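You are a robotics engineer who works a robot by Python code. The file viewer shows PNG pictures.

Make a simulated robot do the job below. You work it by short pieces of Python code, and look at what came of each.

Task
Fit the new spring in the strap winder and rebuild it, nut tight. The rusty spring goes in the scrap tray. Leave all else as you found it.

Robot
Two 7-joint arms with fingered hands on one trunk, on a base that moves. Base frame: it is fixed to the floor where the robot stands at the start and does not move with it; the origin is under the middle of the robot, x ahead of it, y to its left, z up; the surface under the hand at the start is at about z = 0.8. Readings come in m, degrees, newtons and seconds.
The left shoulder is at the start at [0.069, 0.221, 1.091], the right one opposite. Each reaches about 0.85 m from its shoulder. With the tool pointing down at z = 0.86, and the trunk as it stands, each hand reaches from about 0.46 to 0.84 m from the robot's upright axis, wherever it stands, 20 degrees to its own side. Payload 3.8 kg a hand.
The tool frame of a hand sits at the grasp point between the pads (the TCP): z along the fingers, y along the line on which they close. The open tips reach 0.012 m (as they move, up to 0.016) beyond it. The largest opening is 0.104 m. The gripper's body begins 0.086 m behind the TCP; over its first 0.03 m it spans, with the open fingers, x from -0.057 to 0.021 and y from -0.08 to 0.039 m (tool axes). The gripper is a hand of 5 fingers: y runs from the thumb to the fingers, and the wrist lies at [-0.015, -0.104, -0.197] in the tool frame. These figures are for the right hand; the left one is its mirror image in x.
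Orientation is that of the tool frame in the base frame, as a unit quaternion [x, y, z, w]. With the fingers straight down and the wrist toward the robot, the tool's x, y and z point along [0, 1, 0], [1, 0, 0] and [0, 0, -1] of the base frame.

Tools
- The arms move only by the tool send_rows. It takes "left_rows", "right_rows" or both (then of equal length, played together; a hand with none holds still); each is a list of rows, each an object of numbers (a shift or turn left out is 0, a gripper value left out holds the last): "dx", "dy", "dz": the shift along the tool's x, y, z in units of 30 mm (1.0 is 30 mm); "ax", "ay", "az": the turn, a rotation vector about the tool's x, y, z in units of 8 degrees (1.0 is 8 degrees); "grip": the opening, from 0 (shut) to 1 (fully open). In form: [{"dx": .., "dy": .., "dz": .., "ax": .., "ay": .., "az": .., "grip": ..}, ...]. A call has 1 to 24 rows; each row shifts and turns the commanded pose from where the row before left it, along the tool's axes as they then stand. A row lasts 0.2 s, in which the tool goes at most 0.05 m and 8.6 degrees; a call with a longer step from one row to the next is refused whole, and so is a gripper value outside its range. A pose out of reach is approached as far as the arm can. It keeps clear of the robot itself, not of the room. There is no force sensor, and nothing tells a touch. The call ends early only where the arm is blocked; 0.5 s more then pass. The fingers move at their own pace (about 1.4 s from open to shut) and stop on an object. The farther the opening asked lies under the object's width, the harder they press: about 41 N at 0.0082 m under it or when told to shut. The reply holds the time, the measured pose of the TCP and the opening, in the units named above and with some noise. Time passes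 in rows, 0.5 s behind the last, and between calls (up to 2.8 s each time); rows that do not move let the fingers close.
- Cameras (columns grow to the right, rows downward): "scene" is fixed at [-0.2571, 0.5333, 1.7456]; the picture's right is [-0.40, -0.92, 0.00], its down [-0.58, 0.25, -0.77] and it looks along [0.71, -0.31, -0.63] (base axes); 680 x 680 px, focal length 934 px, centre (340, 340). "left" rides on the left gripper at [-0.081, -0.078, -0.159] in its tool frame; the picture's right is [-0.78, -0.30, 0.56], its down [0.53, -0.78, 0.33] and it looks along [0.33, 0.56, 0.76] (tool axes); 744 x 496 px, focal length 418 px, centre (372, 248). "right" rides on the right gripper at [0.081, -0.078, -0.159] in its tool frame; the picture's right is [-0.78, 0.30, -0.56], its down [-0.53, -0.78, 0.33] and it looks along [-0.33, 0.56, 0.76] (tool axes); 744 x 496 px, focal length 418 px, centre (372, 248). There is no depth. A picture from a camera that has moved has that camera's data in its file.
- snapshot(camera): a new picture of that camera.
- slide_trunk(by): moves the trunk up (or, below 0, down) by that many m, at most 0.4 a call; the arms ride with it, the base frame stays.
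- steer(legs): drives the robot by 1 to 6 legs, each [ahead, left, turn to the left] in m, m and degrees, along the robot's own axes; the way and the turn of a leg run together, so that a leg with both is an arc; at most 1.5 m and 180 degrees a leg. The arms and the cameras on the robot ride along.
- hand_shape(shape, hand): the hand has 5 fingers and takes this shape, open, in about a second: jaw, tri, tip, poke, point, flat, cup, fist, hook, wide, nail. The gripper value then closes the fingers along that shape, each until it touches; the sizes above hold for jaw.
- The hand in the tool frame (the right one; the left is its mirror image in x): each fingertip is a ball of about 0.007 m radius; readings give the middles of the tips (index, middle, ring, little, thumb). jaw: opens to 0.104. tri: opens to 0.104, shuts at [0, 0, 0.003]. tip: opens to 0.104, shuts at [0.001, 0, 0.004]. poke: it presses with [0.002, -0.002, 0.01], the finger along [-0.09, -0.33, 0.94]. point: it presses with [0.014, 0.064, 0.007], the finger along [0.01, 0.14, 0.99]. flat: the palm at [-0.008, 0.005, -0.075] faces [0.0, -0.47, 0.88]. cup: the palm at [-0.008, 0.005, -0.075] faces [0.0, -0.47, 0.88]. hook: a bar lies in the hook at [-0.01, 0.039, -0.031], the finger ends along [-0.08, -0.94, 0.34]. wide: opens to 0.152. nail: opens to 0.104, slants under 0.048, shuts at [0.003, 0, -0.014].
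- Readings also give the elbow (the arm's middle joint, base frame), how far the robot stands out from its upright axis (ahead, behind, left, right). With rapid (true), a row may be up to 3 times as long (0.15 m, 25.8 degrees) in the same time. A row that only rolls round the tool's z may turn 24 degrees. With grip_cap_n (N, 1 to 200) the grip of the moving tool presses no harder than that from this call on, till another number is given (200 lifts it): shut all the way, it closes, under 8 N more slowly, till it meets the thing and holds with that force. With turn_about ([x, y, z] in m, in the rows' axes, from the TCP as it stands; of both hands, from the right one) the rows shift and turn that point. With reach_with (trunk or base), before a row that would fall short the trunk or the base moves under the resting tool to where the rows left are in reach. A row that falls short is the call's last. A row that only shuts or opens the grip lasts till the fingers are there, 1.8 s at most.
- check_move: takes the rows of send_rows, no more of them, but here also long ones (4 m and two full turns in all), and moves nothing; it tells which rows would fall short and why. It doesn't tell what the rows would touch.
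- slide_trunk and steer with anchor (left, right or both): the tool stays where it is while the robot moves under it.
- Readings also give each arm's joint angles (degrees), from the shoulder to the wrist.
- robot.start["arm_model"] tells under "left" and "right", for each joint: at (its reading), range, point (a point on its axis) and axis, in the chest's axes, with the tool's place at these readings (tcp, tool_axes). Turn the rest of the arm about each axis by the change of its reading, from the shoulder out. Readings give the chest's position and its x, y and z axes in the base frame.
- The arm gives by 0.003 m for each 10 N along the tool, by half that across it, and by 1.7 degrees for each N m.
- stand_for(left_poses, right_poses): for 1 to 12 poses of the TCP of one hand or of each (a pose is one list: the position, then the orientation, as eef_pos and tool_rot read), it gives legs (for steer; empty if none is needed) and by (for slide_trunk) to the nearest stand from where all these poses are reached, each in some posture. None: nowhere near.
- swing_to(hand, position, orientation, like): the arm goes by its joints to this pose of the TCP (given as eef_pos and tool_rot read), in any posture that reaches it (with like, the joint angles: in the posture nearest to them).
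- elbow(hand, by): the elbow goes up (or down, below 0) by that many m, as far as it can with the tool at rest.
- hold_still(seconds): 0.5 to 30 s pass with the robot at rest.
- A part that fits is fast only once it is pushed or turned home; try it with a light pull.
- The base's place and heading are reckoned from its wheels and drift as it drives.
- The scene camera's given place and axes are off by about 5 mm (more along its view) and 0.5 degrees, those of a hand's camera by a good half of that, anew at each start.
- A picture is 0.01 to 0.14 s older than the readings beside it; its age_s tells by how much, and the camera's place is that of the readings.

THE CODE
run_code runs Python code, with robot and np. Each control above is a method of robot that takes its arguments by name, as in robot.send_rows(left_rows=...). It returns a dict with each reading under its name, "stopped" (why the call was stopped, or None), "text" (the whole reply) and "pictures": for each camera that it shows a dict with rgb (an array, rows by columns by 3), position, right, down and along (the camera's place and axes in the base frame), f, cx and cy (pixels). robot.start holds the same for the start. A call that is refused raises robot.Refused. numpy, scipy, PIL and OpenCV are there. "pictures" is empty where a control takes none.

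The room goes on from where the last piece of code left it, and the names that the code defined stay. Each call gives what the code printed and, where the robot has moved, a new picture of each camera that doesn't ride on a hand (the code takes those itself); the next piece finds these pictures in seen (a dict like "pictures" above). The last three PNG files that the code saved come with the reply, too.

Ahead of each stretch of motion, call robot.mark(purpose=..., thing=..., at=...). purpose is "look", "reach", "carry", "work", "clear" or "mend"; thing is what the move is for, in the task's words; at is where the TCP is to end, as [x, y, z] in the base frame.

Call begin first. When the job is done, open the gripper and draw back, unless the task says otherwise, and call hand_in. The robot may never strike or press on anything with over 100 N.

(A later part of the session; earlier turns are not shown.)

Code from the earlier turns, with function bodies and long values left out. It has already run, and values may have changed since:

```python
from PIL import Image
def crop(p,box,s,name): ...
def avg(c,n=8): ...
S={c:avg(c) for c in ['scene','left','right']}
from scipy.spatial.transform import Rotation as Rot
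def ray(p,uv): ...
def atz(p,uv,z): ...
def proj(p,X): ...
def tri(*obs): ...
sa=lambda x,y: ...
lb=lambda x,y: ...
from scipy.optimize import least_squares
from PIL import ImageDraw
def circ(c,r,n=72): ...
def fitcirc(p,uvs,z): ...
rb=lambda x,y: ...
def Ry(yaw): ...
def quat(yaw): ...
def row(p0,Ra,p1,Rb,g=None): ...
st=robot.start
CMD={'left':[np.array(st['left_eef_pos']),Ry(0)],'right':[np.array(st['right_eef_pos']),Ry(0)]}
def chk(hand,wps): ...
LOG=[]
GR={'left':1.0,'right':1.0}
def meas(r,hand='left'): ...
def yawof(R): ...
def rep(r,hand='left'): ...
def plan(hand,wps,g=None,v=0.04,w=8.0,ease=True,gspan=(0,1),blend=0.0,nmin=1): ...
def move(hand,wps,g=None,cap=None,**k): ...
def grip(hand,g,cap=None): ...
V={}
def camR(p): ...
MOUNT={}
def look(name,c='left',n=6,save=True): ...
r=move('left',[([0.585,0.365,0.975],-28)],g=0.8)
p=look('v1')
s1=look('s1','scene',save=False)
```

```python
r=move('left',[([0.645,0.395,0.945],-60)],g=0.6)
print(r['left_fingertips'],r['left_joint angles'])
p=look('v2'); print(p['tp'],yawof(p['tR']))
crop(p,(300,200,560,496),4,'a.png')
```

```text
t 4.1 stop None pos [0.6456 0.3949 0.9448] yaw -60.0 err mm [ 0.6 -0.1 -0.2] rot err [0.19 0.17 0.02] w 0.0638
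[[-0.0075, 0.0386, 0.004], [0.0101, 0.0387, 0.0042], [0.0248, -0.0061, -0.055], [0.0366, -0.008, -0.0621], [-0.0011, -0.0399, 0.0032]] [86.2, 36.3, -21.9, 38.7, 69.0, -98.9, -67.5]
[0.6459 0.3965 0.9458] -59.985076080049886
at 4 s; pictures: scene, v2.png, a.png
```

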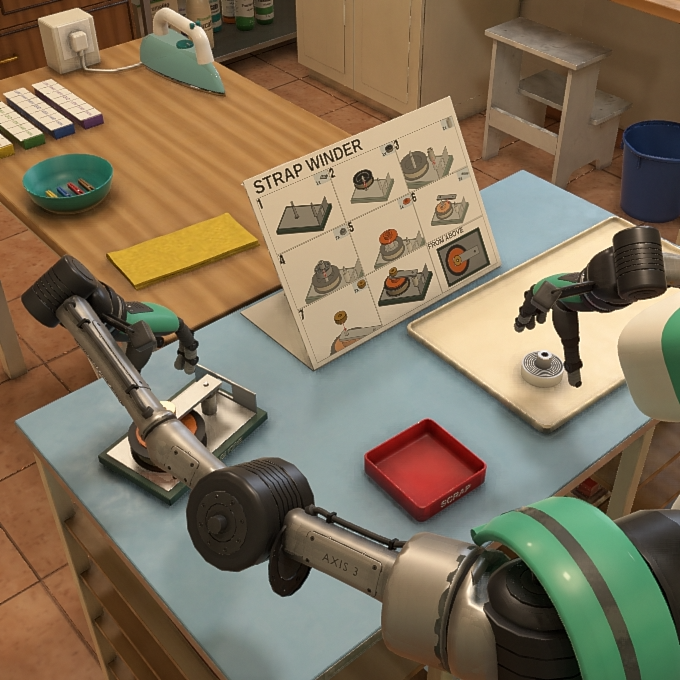

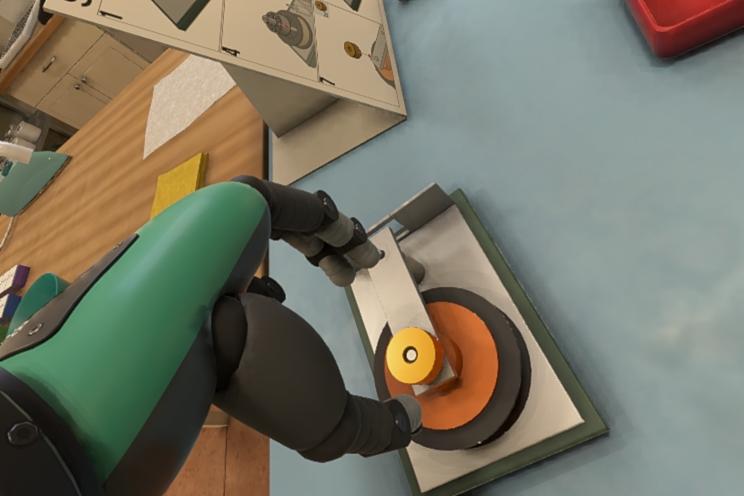

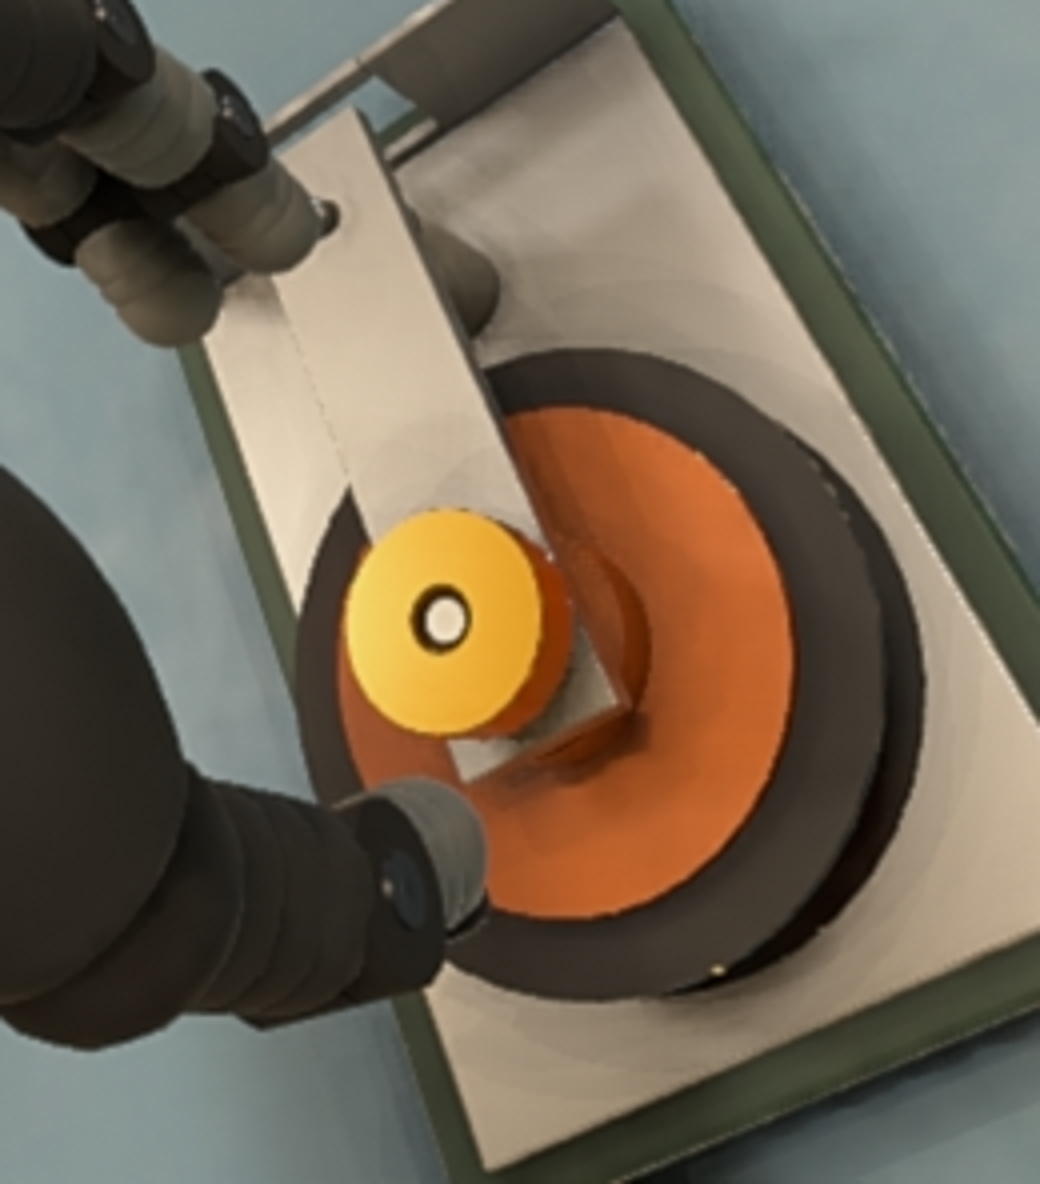

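```python
V['s0']=S['scene']
c1=lambda x,y:(320+x/4,190+y/4); c2=lambda x,y:(300+x/4,200+y/4)
OBS={
'nut':{'v1':c1(131,586),'v2':c2(442,620),'s0':sa(437,386)},
'pin':{'v1':c1(240,199),'v0':lb(459,265),'s0':sa(696,234)},
'barFR':{'v0':lb(560,212),'v1':c1(312,117),'v2':c2(355,108),'s0':sa(786,229)},
'barFL':{'v0':lb(470,175),'v1':c1(201,128)},
'barNR':{'v0':lb(245,735),'v1':c1(233,703),'v2':c2(619,705),'s0':sa(441,519)},
'barNL':{'v2':c2(467,783),'s0':sa(349,462)},
'plFR':{'v0':lb(884,320),'v1':c1(611,118),'v2':c2(621,18)},
'plNR':{'v0':lb(415,1095),'v1':c1(535,1003),'v2':(585,421.5),'s0':sa(472,877)},
'plNL':{'v2':c2(486,1170),'s0':sa(100,652)},
'bFR':{'v0':lb(958,285),'v1':c1(660,65),'v2':(459,188.5)},
'bNR':{'v0':lb(437,1155),'v1':c1(585,1062),'v2':(608,429.5),'s0':sa(483,932)},
'bNL':{'v0':lb(73,833),'s0':sa(50,665)},
'wallR':{'v0':lb(808,228),'v1':c1(545,40),'v2':(434.5,183)},
'card':{'v0':(531,86.5),'v1':(490,101),'v2':(407,118.5),'s0':(313.5,370)},
}
MOUNT['left']=(np.array([-0.081,-0.078,-0.1594]),MOUNT['left'][1])
def retool(p,h='left'):
    Rc=Rot.from_matrix(camR(p)).as_matrix(); p['tR']=Rc@MOUNT[h][1].T; p['tp']=p['position']-p['tR']@MOUNT[h][0]
for k in ['v0','v1','v2']: retool(V[k])
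def mkcam(pos,Rc,p): return dict(position=pos,right=Rc[:,0],down=Rc[:,1],along=Rc[:,2],f=p['f'],cx=p['cx'],cy=p['cy'],rgb=p['rgb'])
def handcam(p,cal,e=np.zeros(6),h='left'):
    tR=Rot.from_rotvec(e[3:]).as_matrix()@p['tR']; tp=p['tp']+e[:3]
    return mkcam(tp+tR@(MOUNT[h][0]+cal[:3]),tR@Rot.from_rotvec(cal[3:]).as_matrix()@MOUNT[h][1],p)
def scenecam(p,cal): return mkcam(p['position']+cal[:3],Rot.from_rotvec(cal[3:]).as_matrix()@Rot.from_matrix(camR(p)).as_matrix(),p)
TIPOBS=[]
def BA(OBS,verbose=True):
    names=list(OBS); views=sorted({v for o in OBS.values() for v in o if v[0]!='s'})
    X0=np.array([tri(*[(V[v],uv) for v,uv in OBS[n].items()])[0] for n in names])
    def un(x): return x[:6],x[6:12],x[12:12+6*len(views)].reshape(-1,6),x[12+6*len(views):].reshape(-1,3)
    def f(x):
        cal,sc,E,X=un(x); C={v:handcam(V[v],cal,E[i]) for i,v in enumerate(views)}; scn=scenecam(V['s0'],sc)
        res=[((proj(scn if v[0]=='s' else C[v],X[i])-uv)/0.5) for i,n in enumerate(names) for v,uv in OBS[n].items()]
        c0=handcam(dict(V['v0'],tp=np.zeros(3),tR=np.eye(3)),cal)
        res+=[(proj(c0,T)-uv)/2.5 for T,uv in TIPOBS]
        return np.r_[np.ravel(res),cal[:3]/0.002,cal[3:]/0.004,sc[:3]/0.005,sc[3:]/0.007,(E[:,:3]/0.0006).ravel(),(E[:,3:]/0.0015).ravel()]
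    s=least_squares(f,np.r_[np.zeros(12+6*len(views)),X0.ravel()],loss='soft_l1',f_scale=2,x_scale=0.001)
    cal,sc,E,X=un(s.x); cov=np.linalg.inv(s.jac.T@s.jac); sd=un(np.sqrt(np.diag(cov)))
    if verbose:
        print('cal',cal,sd[0],'\nscene',sc); k=0
        for i,n in enumerate(names):
            m=2*len(OBS[n]); print(n,X[i],sd[3][i],(s.fun[k:k+m]*0.5).round(1)); k+=m
        print(dict(zip(views,E.round(4).tolist())))
    return cal,sc,dict(zip(views,E)),dict(zip(names,X))
CAL,SC,EE,PT=BA(OBS)
def overlay(c,curves,box,s,name,pts=[]):
    im=Image.fromarray(c['rgb']).crop(box); im=im.resize((int(im.width*s),int(im.height*s)),Image.BICUBIC); d=ImageDraw.Draw(im)
    cols=['cyan','lime','magenta','yellow','red','white','blue']
    for i,cv in enumerate(curves):
        u=(proj(c,cv)-box[:2])*s
        for q in u: d.ellipse([q[0]-1,q[1]-1,q[0]+1,q[1]+1],fill=cols[i%7])
    for q in pts:
        u=(proj(c,q)-box[:2])*s; d.line([u[0]-6,u[1],u[0]+6,u[1]],fill='red'); d.line([u[0],u[1]-6,u[0],u[1]+6],fill='red')
    im.save(name)
def ball(c,X,r=0.007):
    d=X-c['position']; d/=np.linalg.norm(d); a=np.cross(d,[0,0,1.]); a/=np.linalg.norm(a); b=np.cross(d,a); t=np.linspace(0,2*np.pi,40)
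    return X+r*(np.outer(np.cos(t),a)+np.outer(np.sin(t),b))
c=handcam(V['v2'],CAL); tips=np.array(LOG[-1]['left_fingertips'])[[0,1,4]]@V['v2']['tR'].T+V['v2']['tp']
overlay(c,[ball(c,t) for t in tips]+[circ(PT['nut'],0.016),circ(PT['nut']-[0,0,0.014],0.016),circ(PT['nut']-[0,0,0.038],0.039)],(300,200,520,470),4,'a.png')
```

```text
cal [-0.0022 -0.0007 -0.0003 -0.0038 -0.0003  0.0006] [0.0013 0.0013 0.002  0.0033 0.003  0.0034] 
scene [ 0.0025  0.001  -0.0016  0.0118  0.0007 -0.0013]
nut [0.6586 0.4008 0.8874] [0.0013 0.0012 0.0029] [-0.3 -0.   0.  -0.   0.3  0.4]
pin [0.7014 0.3303 0.871 ] [0.0017 0.0011 0.0032] [ 0.1 -0.1 -0.1 -0.  -0.1  0.2]
barFR [0.6991 0.3082 0.8681] [0.0012 0.0011 0.0029] [-0.1  0.1  0.5  0.4 -0.4  0.2  0.8 -0.8]
barFL [0.7261 0.3224 0.8652] [0.0025 0.0012 0.0037] [-0.3 -0.7  0.4  0.4]
barNR [0.6386 0.4089 0.8682] [0.0012 0.0012 0.0028] [ 0.1  0.2 -0.4 -0.3  0.3 -0.1 -0.5  0.1]
barNL [0.6606 0.4226 0.8717] [0.0017 0.0013 0.0035] [-0.   0.   0.1 -0. ]
plFR [0.6699 0.2718 0.819 ] [0.0011 0.0011 0.0031] [-0.   0.  -0.  -0.1  0.1  0.1]
plNR [0.5781 0.4238 0.8212] [0.0012 0.0013 0.0029] [ 0.  -0.   0.2  0.3 -0.3  0.1  0.3 -0.2]
plNL [0.6781 0.483  0.8202] [0.0018 0.0015 0.0034] [-0.  0.  0.  0.]
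bFR [0.6684 0.2564 0.8169] [0.0011 0.0011 0.0031] [-0.  -0.1 -0.2 -0.1  0.3  0.1]
bNR [0.567  0.4263 0.8162] [0.0012 0.0013 0.0029] [-0.1  0.3  0.2 -0.5  0.1  0.  -0.6 -0.1]
bNL [0.682  0.4941 0.8169] [0.0018 0.0016 0.0032] [-0.  -0.   0.   0.1]
wallR [0.6706 0.2704 0.8555] [0.0011 0.001  0.0029] [ 0.  -0.3 -0.3  0.   0.4  0.1]
card [0.739  0.1561 0.8028] [0.0016 0.0013 0.0035] [ 0.7  0.5 -0.7 -0.  -0.3 -0.5 -0.3  0.3]
{'v0': [-0.0002, -0.0003, 0.0002, 0.0001, 0.0002, -0.0009], 'v1': [0.0008, 0.0002, -0.0001, -0.0001, -0.0005, 0.0016], 'v2': [-0.0005, 0.0001, -0.0001, -0.0003, -0.0, -0.0006]}
at 4 s; pictures: a.png
```

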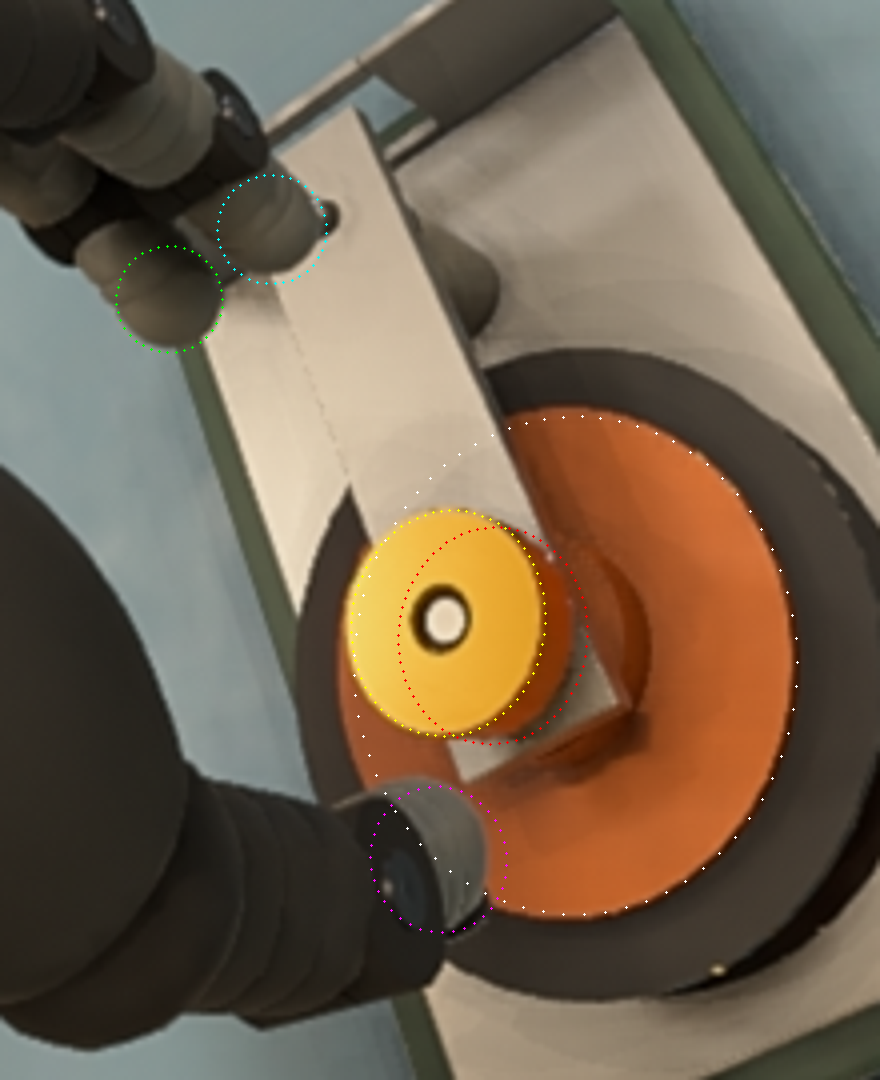

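```python
t2=np.array(LOG[-1]['left_fingertips'])
TIPOBS=[(t2[0],c2(270,220)),(t2[1],c2(168,293)),(t2[4],c2(422,848))]
CAL,SC,EE,PT=BA(OBS,False); print(CAL,PT['nut'],PT['card'])
r=move('left',[([*PT['nut'][:2],0.907],-60)],g=0.52,v=0.025)
print(r['left_fingertips'])
p=look('v3',save=False); print(p['tp'],yawof(p['tR']))
c=handcam(p,CAL); tips=np.array(LOG[-1]['left_fingertips'])[[0,1,4]]@p['tR'].T+p['tp']
overlay(c,[ball(c,t) for t in tips]+[circ(PT['nut'],0.016),circ(PT['nut']-[0,0,0.010],0.016)],(280,140,560,496),3.5,'a.png',pts=list(PT.values()))
```

```text
[-0.0025 -0.0015  0.0004 -0.004  -0.0002 -0.0005] [0.6583 0.4013 0.8862] [0.7391 0.1562 0.8014]
t 5.1 stop None pos [0.6594 0.4003 0.9079] yaw -59.9 err mm [ 1.1 -1.   0.9] rot err [0.22 0.06 0.13] w 0.0536
[[-0.0072, 0.0341, 0.0039], [0.0081, 0.034, 0.0047], [0.0248, -0.0061, -0.055], [0.0368, -0.0072, -0.0615], [-0.0001, -0.0343, 0.0025]]
[0.6604 0.4006 0.9081] -59.95091390251526
at 5 s; pictures: scene, a.png
```

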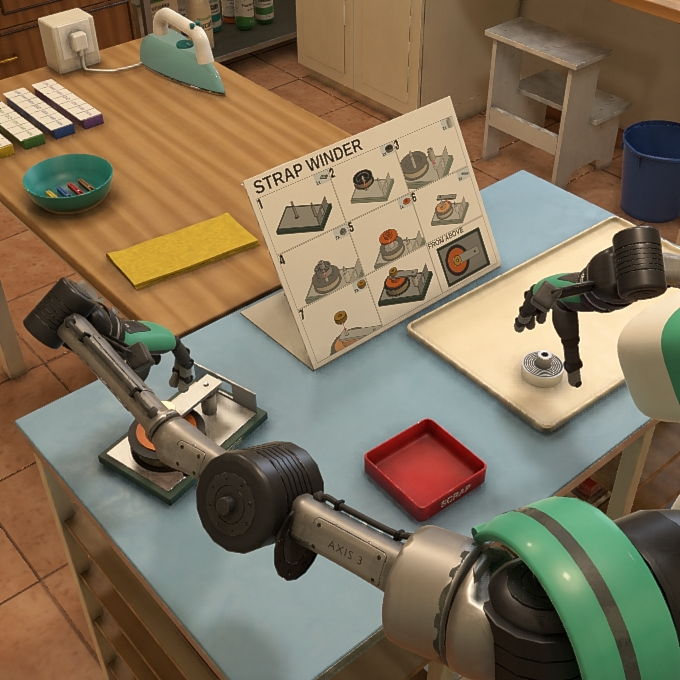

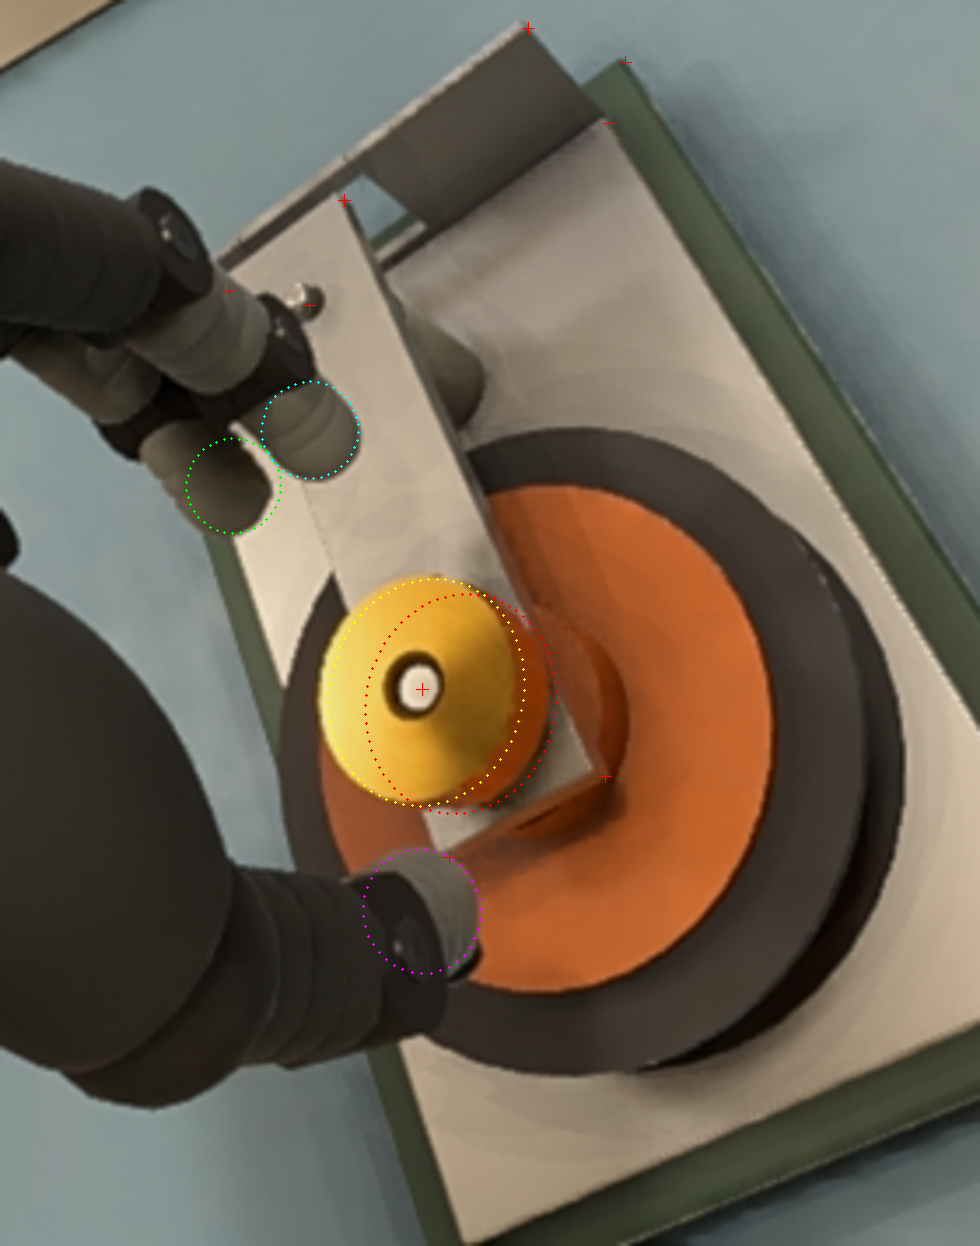

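```python
c3=lambda x,y:(280+x/3.5,140+y/3.5)
for n,q in dict(nut=(415,686),pin=(305,300),barFR=(337,194),barNR=(597,772),barNL=(441,853),plFR=(604,119),bFR=(622,60),wallR=(523,22),plNL=(467,1243)).items(): OBS[n]['v3']=c3(*q)
cmds={'v0':np.array(st['left_eef_pos']),'v1':np.array([0.585,0.365,0.975]),'v2':np.array([0.645,0.395,0.945]),'v3':CMD['left'][0].copy()}
errs=[]
for k in cmds:
    retool(V[k]); errs+= [V[k]['tp']-cmds[k], np.array(V[k]['r']['left_eef_pos'])-cmds[k]]
print(np.array(errs)*1000); off=np.mean(errs,0); print(off)
for k in cmds: V[k]['tp']=(V[k]['tp']+np.array(V[k]['r']['left_eef_pos'])+2*(cmds[k]+off))/4
t3=np.array(LOG[-1]['left_fingertips'])
TIPOBS+=[(t3[0],c3(311,431)),(t3[1],c3(226,486)),(t3[4],c3(421,911))]
CAL,SC,EE,PT=BA(OBS)
```

```text
[[ 0.6745  0.0255 -0.1954]
 [ 0.      0.      0.    ]
 [ 0.8064 -0.1085  0.4358]
 [ 1.6     0.1     0.8   ]
 [ 1.2192  0.8919  0.555 ]
 [ 0.6    -0.1    -0.2   ]
 [ 2.132  -0.7042  1.0802]
 [ 1.1437 -1.0373  0.9   ]]
[ 0.001  -0.0001  0.0004]
cal [-0.0027 -0.0015  0.0003 -0.0031 -0.0001 -0.0005] [0.001  0.0008 0.0012 0.003  0.0029 0.0032] 
scene [ 0.002   0.0014 -0.0016  0.0111  0.0015 -0.0009]
nut [0.658  0.401  0.8864] [0.0011 0.0006 0.0017] [-0.2 -0.  -0.1  0.2  0.2  0.4  0.  -0.2]
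pin [0.7004 0.3304 0.8704] [0.001  0.0006 0.0016] [ 0.2 -0.1 -0.1  0.1 -0.   0.2 -0.2 -0. ]
barFR [0.6982 0.3083 0.8677] [0.001  0.0007 0.0015] [-0.2  0.   0.4  0.2 -0.5 -0.   0.9 -1.   0.3  0.3]
barFL [0.7253 0.3226 0.8644] [0.0024 0.0008 0.0027] [-0.3 -0.7  0.4  0.4]
barNR [0.6378 0.4091 0.8674] [0.0009 0.0006 0.0016] [ 0.2  0.1 -0.4 -0.2  0.2 -0.  -0.5  0.1  0.1 -0.1]
barNL [0.6599 0.4228 0.8708] [0.0016 0.0006 0.0026] [-0.1  0.1  0.  -0.   0.1 -0.1]
plFR [0.6693 0.2718 0.8182] [0.0009 0.0007 0.0017] [-0.  -0.  -0.1 -0.1  0.   0.1  0.1  0. ]
plNR [0.5771 0.4239 0.8205] [0.0009 0.0008 0.0017] [ 0.  -0.1  0.2  0.3 -0.3  0.1  0.3 -0.2]
plNL [0.6771 0.4831 0.8193] [0.0015 0.0009 0.0025] [ 0.2 -0.2  0.1  0.1 -0.2  0.2]
bFR [0.6677 0.2564 0.8158] [0.0009 0.0008 0.0017] [ 0.1  0.  -0.1  0.   0.4  0.2 -0.3 -0.2]
bNR [0.566  0.4264 0.8155] [0.0009 0.0008 0.0017] [-0.1  0.2  0.2 -0.5  0.1  0.1 -0.6 -0.1]
bNL [0.6808 0.4943 0.8163] [0.0016 0.001  0.0022] [-0. -0.  0.  0.]
wallR [0.6697 0.2704 0.8551] [0.0009 0.0007 0.0015] [-0.1 -0.3 -0.3 -0.1  0.4 -0.2  0.1  0.2]
card [0.7385 0.1561 0.8018] [0.0015 0.0012 0.0022] [ 0.7  0.5 -0.7 -0.  -0.3 -0.5 -0.3  0.3]
{'v0': [-0.0002, -0.0001, 0.0002, 0.0003, 0.0002, -0.0008], 'v1': [0.0006, -0.0, -0.0001, -0.0004, -0.0005, 0.0015], 'v2': [-0.0003, 0.0003, 0.0002, -0.0007, 0.0, -0.0007], 'v3': [-0.0001, -0.0001, -0.0003, 0.0005, -0.0001, 0.0002]}
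at 5 s; pictures: none, as the robot has not moved
```

```python
CMD['left'][0]=CMD['left'][0]+off
AX=np.array([0.658,0.401])
r=move('left',[([*AX,0.8855],-60)],g=0.45,v=0.02)
r=grip('left',0.0,cap=30)
p=look('v4',save=False); print(p['tp'],yawof(p['tR']))
c=handcam(p,CAL); tips=np.array(LOG[-1]['left_fingertips'])[[0,1,4]]@p['tR'].T+p['tp']
overlay(c,[ball(c,t) for t in tips]+[circ(PT['nut'],0.016),circ(PT['nut']-[0,0,0.010],0.016)],(280,140,560,496),3.5,'a.png',pts=list(PT.values()))
```

```text
t 6.1 stop None pos [0.6576 0.4016 0.8873] yaw -59.9 err mm [-0.4  0.6  1.8] rot err [0.22 0.06 0.13] w 0.0466
t 7.6 stop None pos [0.658  0.4011 0.8869] yaw -59.9 err mm [0.  0.1 1.4] rot err [0.22 0.06 0.13] w 0.0253
tips [[-0.0093, 0.0185, 0.005], [0.0085, 0.0185, 0.0031], [0.0249, -0.0073, -0.058], [0.0361, -0.008, -0.0638], [0.0019, -0.0194, 0.0025]]
[0.658  0.4006 0.8853] -60.040944737636075
at 8 s; pictures: scene, a.png
```

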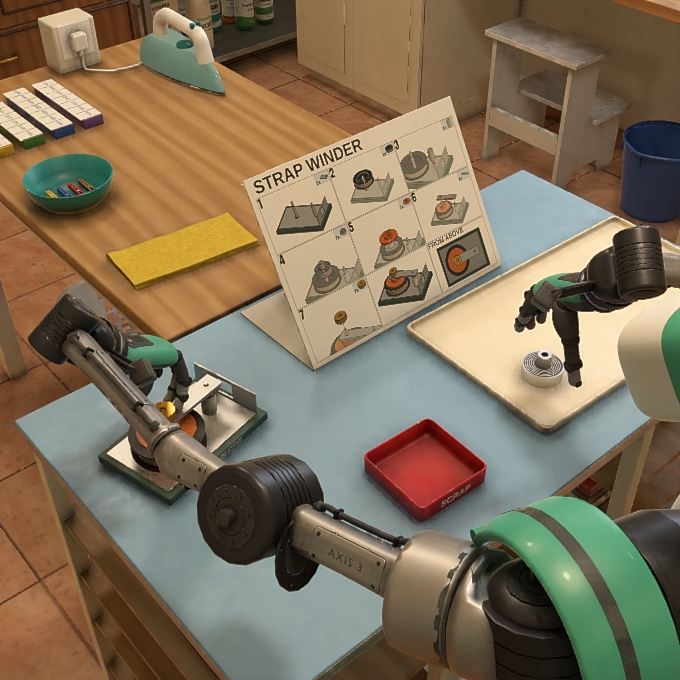

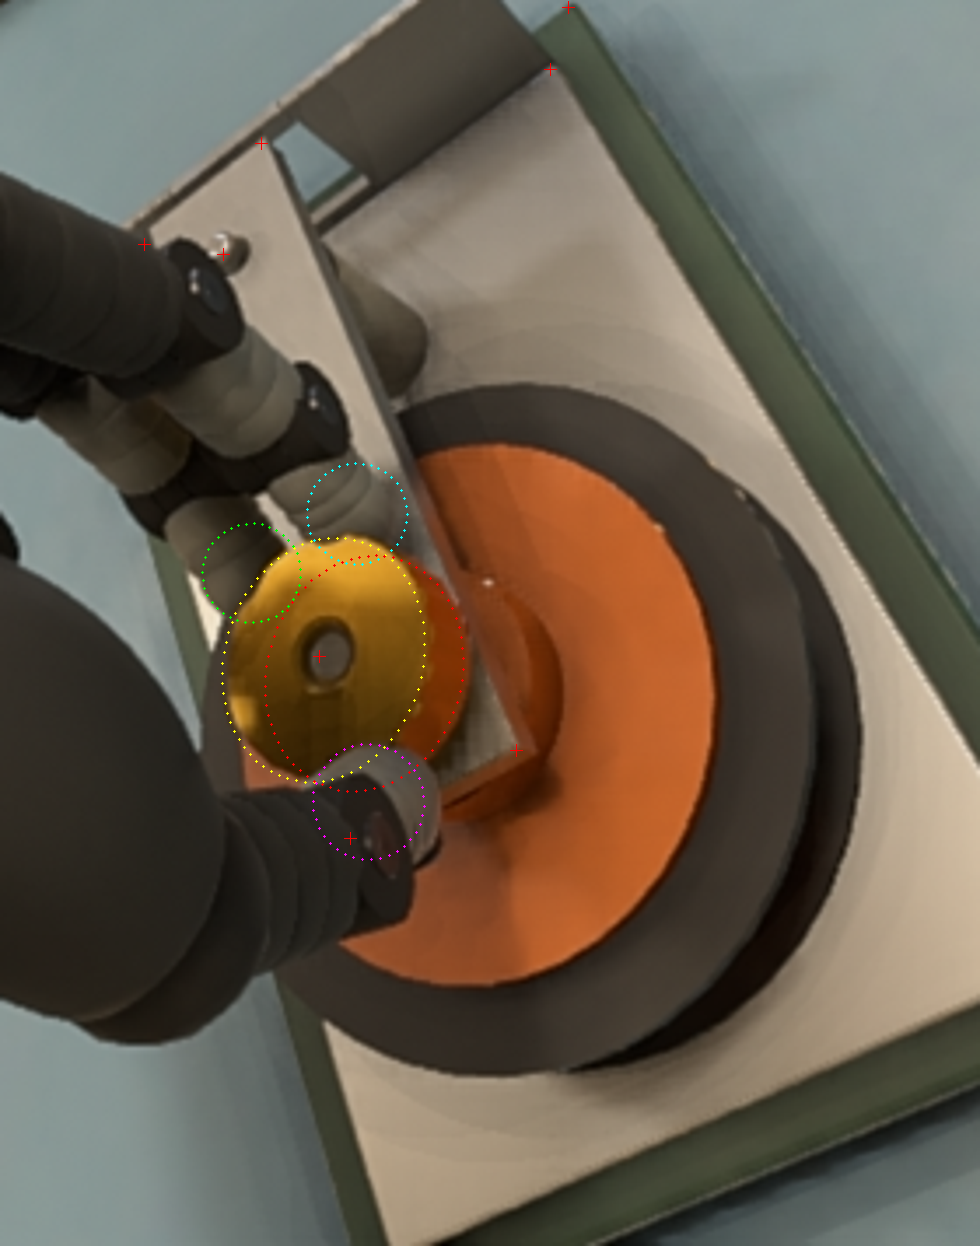

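```python
robot.mark(purpose='work',thing='nut',at=[*AX,0.886])
sA=look('sA','scene',save=False)
r=move('left',[([*AX,0.8857],-40)],w=8)
print(r['left_fingertips'])
p=look('v5',save=False); print(p['tp'],yawof(p['tR']))
overlay(handcam(p,CAL),[circ(PT['nut'],0.016),circ(PT['nut']-[0,0,0.010],0.016)],(240,120,620,496),3,'a.png',pts=list(PT.values()))
sB=look('sB','scene',save=False)
def pair(a,b,box,s,name):
    A=crop(a,box,s,'/tmp/x.png');B=crop(b,box,s,'/tmp/x.png'); im=Image.new('RGB',(A.width*2,A.height)); im.paste(A,(0,0)); im.paste(B,(A.width,0)); im.save(name)
pair(sA,sB,(90,350,280,515),3.5,'b.png')
```

```text
t 8.8 stop None pos [0.6593 0.4019 0.8857] yaw -39.9 err mm [1.3 0.9 0. ] rot err [ 0.1  -0.21  0.05] w 0.0218
[[-0.0101, 0.0191, 0.0042], [0.0098, 0.0179, 0.0033], [0.0252, -0.0059, -0.0654], [0.0361, -0.0068, -0.0701], [0.0023, -0.0197, 0.0022]]
[0.6576 0.4016 0.8859] -39.85001578651853
at 9 s; pictures: scene, a.png, x.png, b.png
```

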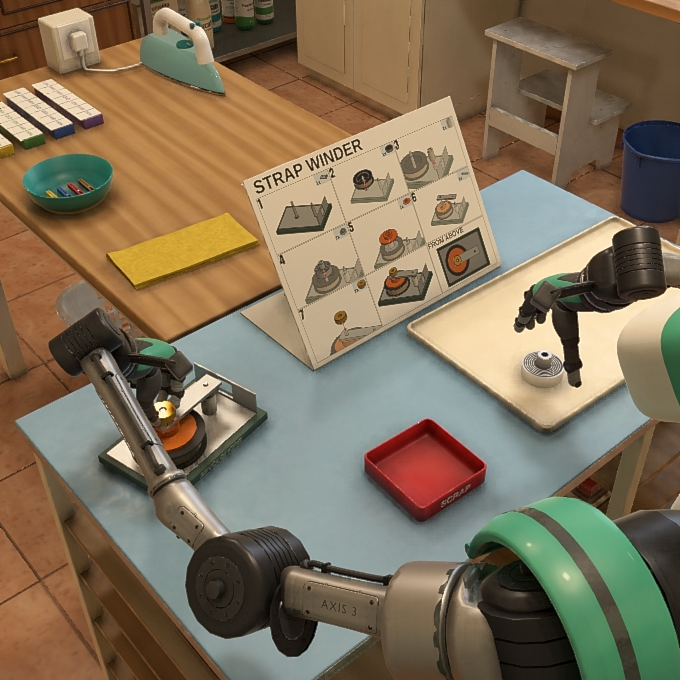

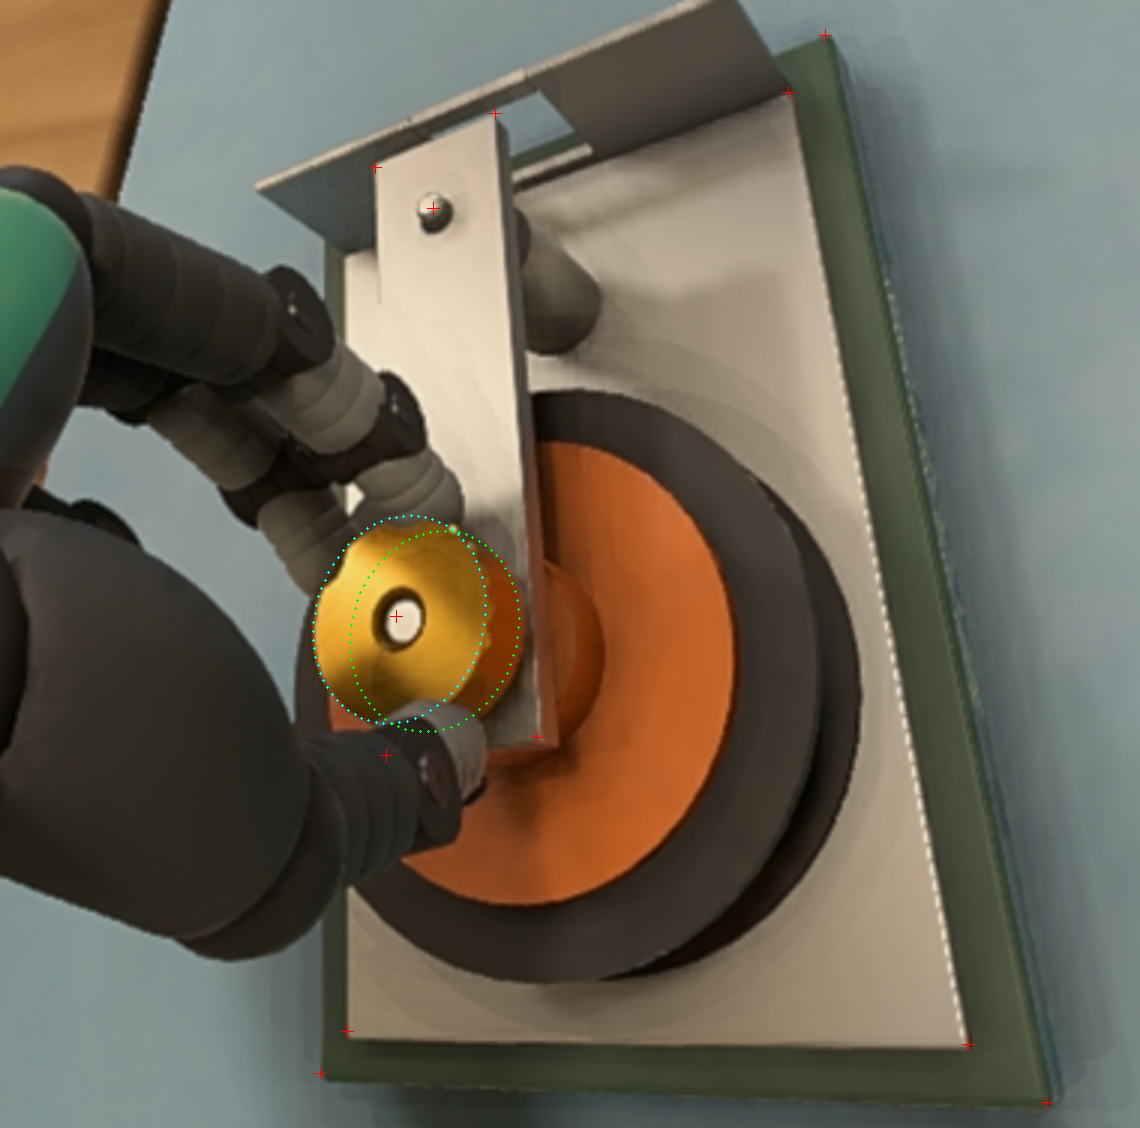

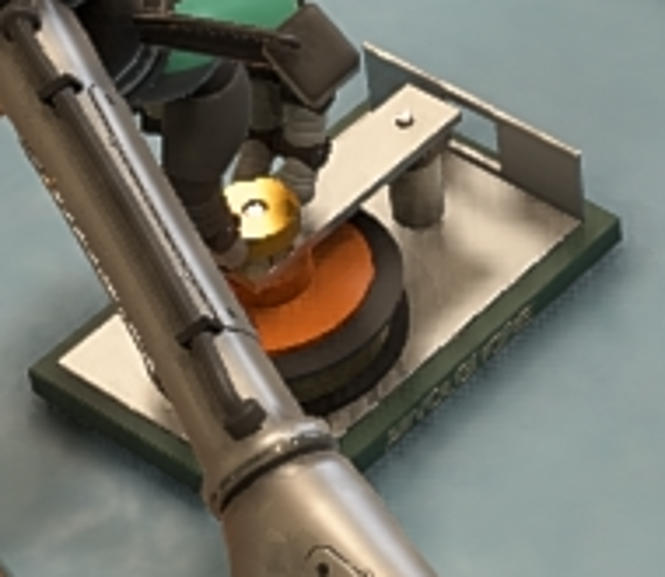

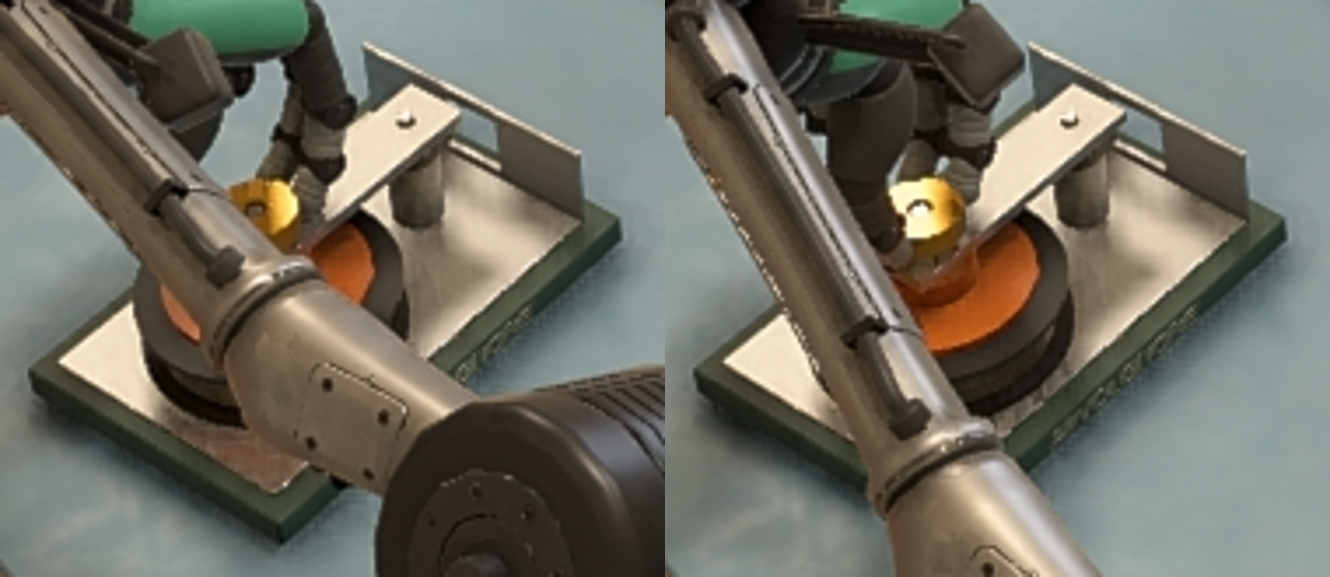

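```python
def pair(a,b,box,s,name):
    ims=[Image.fromarray(x['rgb']).crop(box) for x in (a,b)]; ims=[i.resize((int(i.width*s),int(i.height*s)),Image.BICUBIC) for i in ims]
    im=Image.new('RGB',(ims[0].width*2,ims[0].height)); im.paste(ims[0],(0,0)); im.paste(ims[1],(ims[0].width,0)); im.save(name)
def lookc(name,save=False):
    p=look(name,save=save); p['cmd']=CMD['left'][0].copy(); p['cmdR']=CMD['left'][1].copy(); p['tp_raw']=p['tp'].copy()
    p['tp']=(p['tp']+np.array(p['r']['left_eef_pos'])+2*p['cmd'])/4
    print(name,'cam-derived tool',p['tp_raw'],'yaw %.2f'%yawof(p['tR'])); return p
r=move('left',[([*AX,0.8861],40),([*AX,0.8866],115)],w=8.2)
print(r['left_fingertips'],r['left_joint angles'])
p=lookc('v6',True)
overlay(handcam(p,CAL),[circ(PT['nut'],0.016),circ(PT['nut']-[0,0,0.010],0.016)],(260,200,620,496),3.5,'a.png',pts=list(PT.values()))
```

```text
t 13.3 stop None pos [0.6551 0.4001 0.887 ] yaw 115.2 err mm [-2.9 -0.9  0.4] rot err [0.   0.   0.18] w 0.0208
[[-0.009, 0.0169, 0.0039], [0.008, 0.0168, 0.0028], [0.025, -0.0043, -0.0667], [0.0377, -0.005, -0.0702], [0.0018, -0.021, 0.0032]] [96.2, 9.4, -24.8, 9.9, -10.2, -104.6, 104.1]
v6 cam-derived tool [0.6569 0.3997 0.8866] yaw 115.03
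at 13 s; pictures: scene, v6.png, a.png
```

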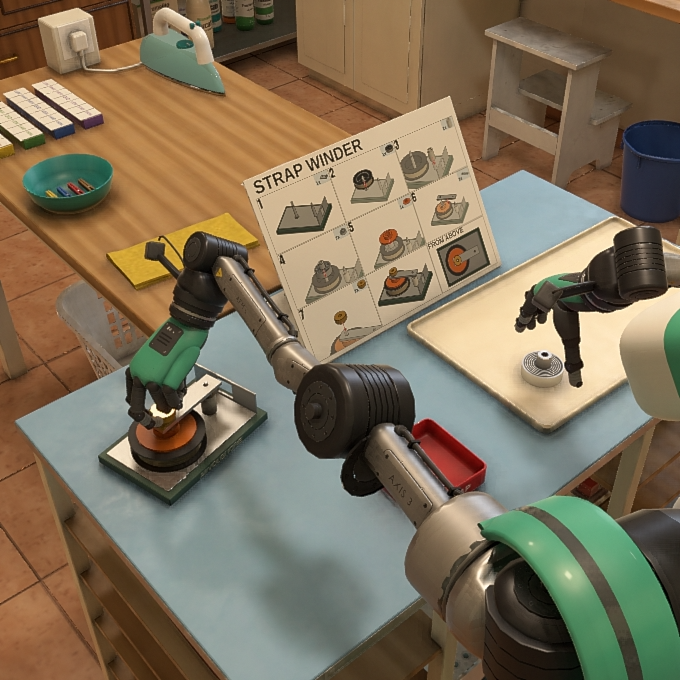

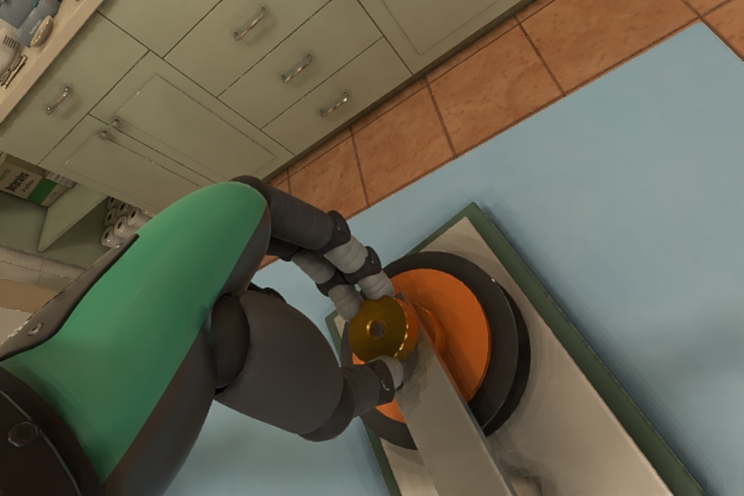

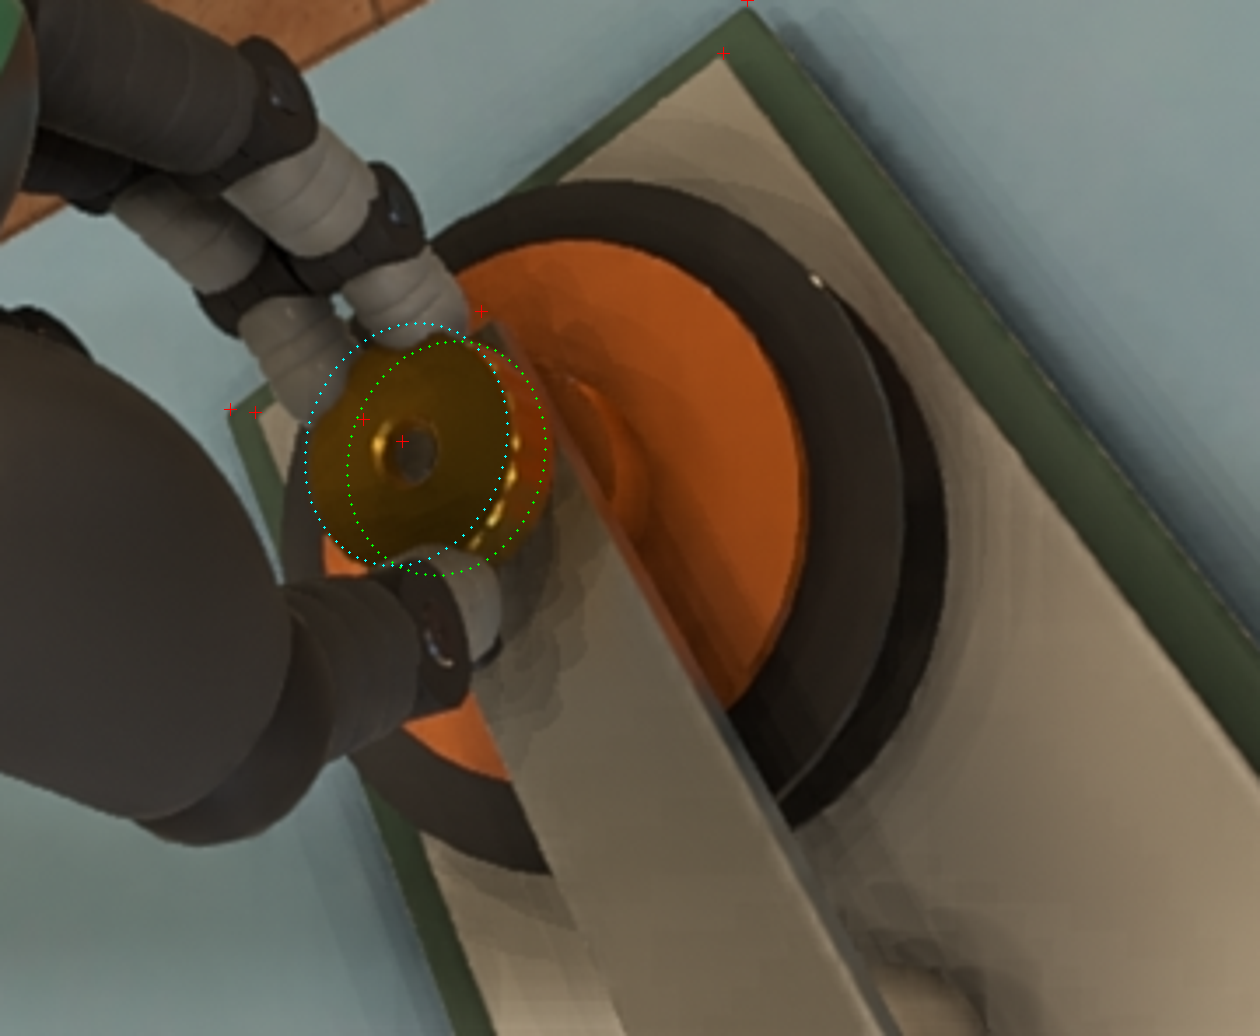

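```python
import cv2
def shift(a,b,c,h=10):
    g=lambda p:cv2.cvtColor(p['rgb'],cv2.COLOR_RGB2GRAY)
    pts=np.float32(c).reshape(-1,1,2); q,ok,e=cv2.calcOpticalFlowPyrLK(g(a),g(b),pts,None,winSize=(2*h+1,2*h+1),maxLevel=1)
    return (q-pts).reshape(-1,2).round(2).tolist()
sC=look('sC','scene',save=False)
print(shift(V['s0'],sC,[(99,456),(170,504),(313,369),(364,456)],6), shift(sA,sC,[(99,456),(170,504),(267,414)],6))
for lo,hi in [(-70,110),(-90,130),(-100,150),(-110,160),(-120,180)]:
    print(lo,hi,robot.stand_for(left_poses=[[*AX,0.888]+quat(y) for y in np.linspace(lo,hi,6)])['text'].replace('\n',' '))
sc=scenecam(V['s0'],SC)
for z in [0.835,0.84,0.845]: print(atz(sc,(505+478/12,335+232/12),z),atz(V['s0'],(505+478/12,335+232/12),z),atz(S['right'],(402.5,290),z))
for y in [0,-20,-40,-60]: print(y,robot.stand_for(left_poses=[[0.59,-0.156,0.835]+quat(y),[0.59,-0.156,0.9]+quat(y)])['text'].replace('\n',' '))
print(LOG[-1]['text'])
```

```text
[[0.0, -0.009999999776482582], [0.019999999552965164, -0.6600000262260437], [-34.689998626708984, -2.2799999713897705], [-100.05999755859375, -108.87000274658203]] [[0.7400000095367432, 0.8999999761581421], [0.029999999329447746, -0.10000000149011612], [0.05000000074505806, -0.05999999865889549]]
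-70 110 legs: [[0.0, 0.15, 0.0], [0.0, 0.0, -30.0]] by: -0.1
-90 130 legs: [[0.0, 0.15, 0.0], [0.0, 0.0, -30.0]] by: -0.1
-100 150 legs: [[0.0, 0.15, 0.0], [0.0, 0.0, -30.0]] by: -0.1
-110 160 legs: [[0.0, 0.15, 0.0], [0.0, 0.0, -30.0]] by: -0.1
-120 180 legs: [[0.0, 0.15, 0.0], [0.0, 0.0, -30.0]] by: -0.1
[ 0.5954 -0.1593  0.835 ] [ 0.6053 -0.1782  0.835 ] [ 0.5918 -0.158   0.835 ]
[ 0.5907 -0.1555  0.84  ] [ 0.6006 -0.1743  0.84  ] [ 0.5885 -0.155   0.84  ]
[ 0.586  -0.1517  0.845 ] [ 0.5959 -0.1704  0.845 ] [ 0.5852 -0.1521  0.845 ]
0 legs: [[0.0, -0.15, 0.0]] by: 0.0
-20 legs: [[0.0, 0.0, -15.0]] by: 0.0
-40 legs: [[0.0, 0.0, -15.0]] by: 0.0
-60 legs: [[0.075, -0.075, 0.0]] by: 0.0
t: 13.3
left_eef_pos: [0.6551, 0.4001, 0.887]
left_tool_rot: [-0.218, 0.976, 0.0, 0.0]
left_gripper_width: 0.0208
left_shape: tri
left_fingertips: [[-0.009, 0.0169, 0.0039], [0.008, 0.0168, 0.0028], [0.025, -0.0043, -0.0667], [0.0377, -0.005, -0.0702], [0.0018, -0.021, 0.0032]]
left_joint angles: [96.2, 9.4, -24.8, 9.9, -10.2, -104.6, 104.1]
left_elbow: [0.3602, 0.2544, 1.092]
right_eef_pos: [0.4732, -0.0648, 0.971]
right_tool_rot: [0.707, 0.707, -0.002, -0.001]
right_gripper_width: 0.1036
right_shape: jaw
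right_fingertips: [[0.0065, 0.058, 0.0033], [-0.0107, 0.0585, 0.004], [-0.028, 0.0589, -0.0002], [-0.0432, 0.0563, -0.0184], [-0.0003, -0.0589, 0.0018]]
right_joint angles: [87.7, 37.7, -62.2, 124.9, -126.6, 104.4, -107.6]
right_elbow: [0.3115, -0.3801, 1.0434]
left joints allow a turn about the tool's z of: [0.0, 0.0]
trunk travel left (down, up): [-0.175, 0.281]
robot x, y, heading: [-0.0004, 0.001, -0.3]
stands out: [0.735, 0.33, 0.451, 0.445]
chest position: [0.0283, -0.001, 1.0997]
chest axes: [[0.9788, 0.0, -0.205], [0.0001, 1.0, 0.0007], [0.205, -0.0007, 0.9788]]
at 13 s; pictures: scene
```

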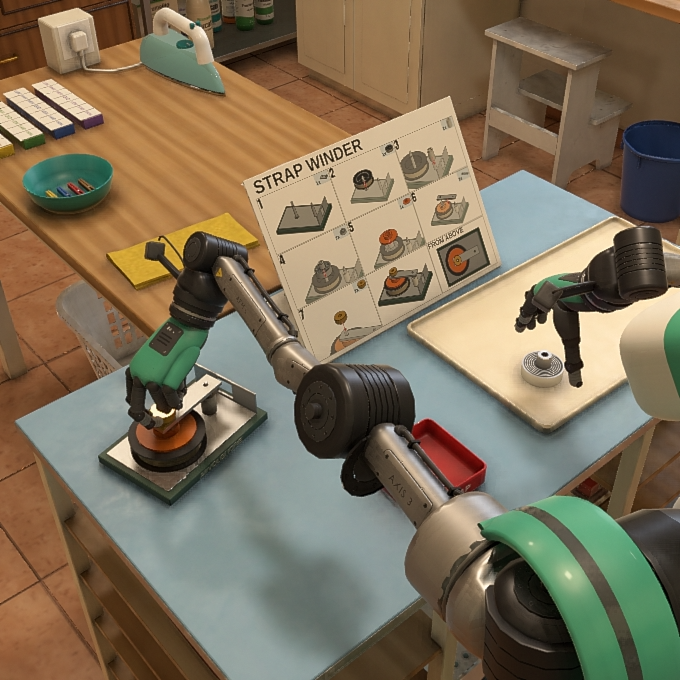

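```python
def rollrows(y0,y1,step=16.0):
    d=y1-y0; n=int(np.ceil(abs(d)/step+1.0)); wt=np.ones(n); wt[0]=wt[-1]=0.5
    return [dict(az=float(-d*w/wt.sum()/8)) for w in wt]
def send(rows,hand='left',cap=None,**kw):
    if cap is not None: kw['grip_cap_n']=cap
    r=robot.send_rows(**{hand+'_rows':rows},**kw)
    p,R=CMD[hand]
    for q in rows:
        p=p+R@np.array([q.get('dx',0),q.get('dy',0),q.get('dz',0)])*0.03
        R=R@Rot.from_rotvec(np.array([q.get('ax',0),q.get('ay',0),q.get('az',0)])*8,degrees=True).as_matrix()
        if 'grip' in q: GR[hand]=q['grip']
    CMD[hand]=[p,R]; LOG.append(r); rep(r,hand); return r
r=send([dict(grip=0.48)]+rollrows(115,-62,18))
print(r['left_fingertips'],r['left_joint angles'])
p=lookc('v7')
overlay(handcam(p,CAL),[circ(PT['nut'],0.016),circ(PT['nut']+[0,0,0.004],0.016)],(280,140,560,496),3.5,'a.png',pts=list(PT.values()))
```

```text
t 17.4 stop None pos [0.6561 0.3998 0.8862] yaw -62.1 err mm [-1.9 -1.2 -0.4] rot err [ 0.11  0.03 -0.09] w 0.0496
[[-0.009, 0.0317, 0.004], [0.0075, 0.0325, 0.0038], [0.0256, -0.0065, -0.0557], [0.0367, -0.0082, -0.0621], [0.0, -0.0325, 0.003]] [87.9, 32.8, -24.3, 24.7, 68.3, -93.1, -78.7]
v7 cam-derived tool [0.657  0.3997 0.8856] yaw -62.22
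at 17 s; pictures: scene, a.png
```

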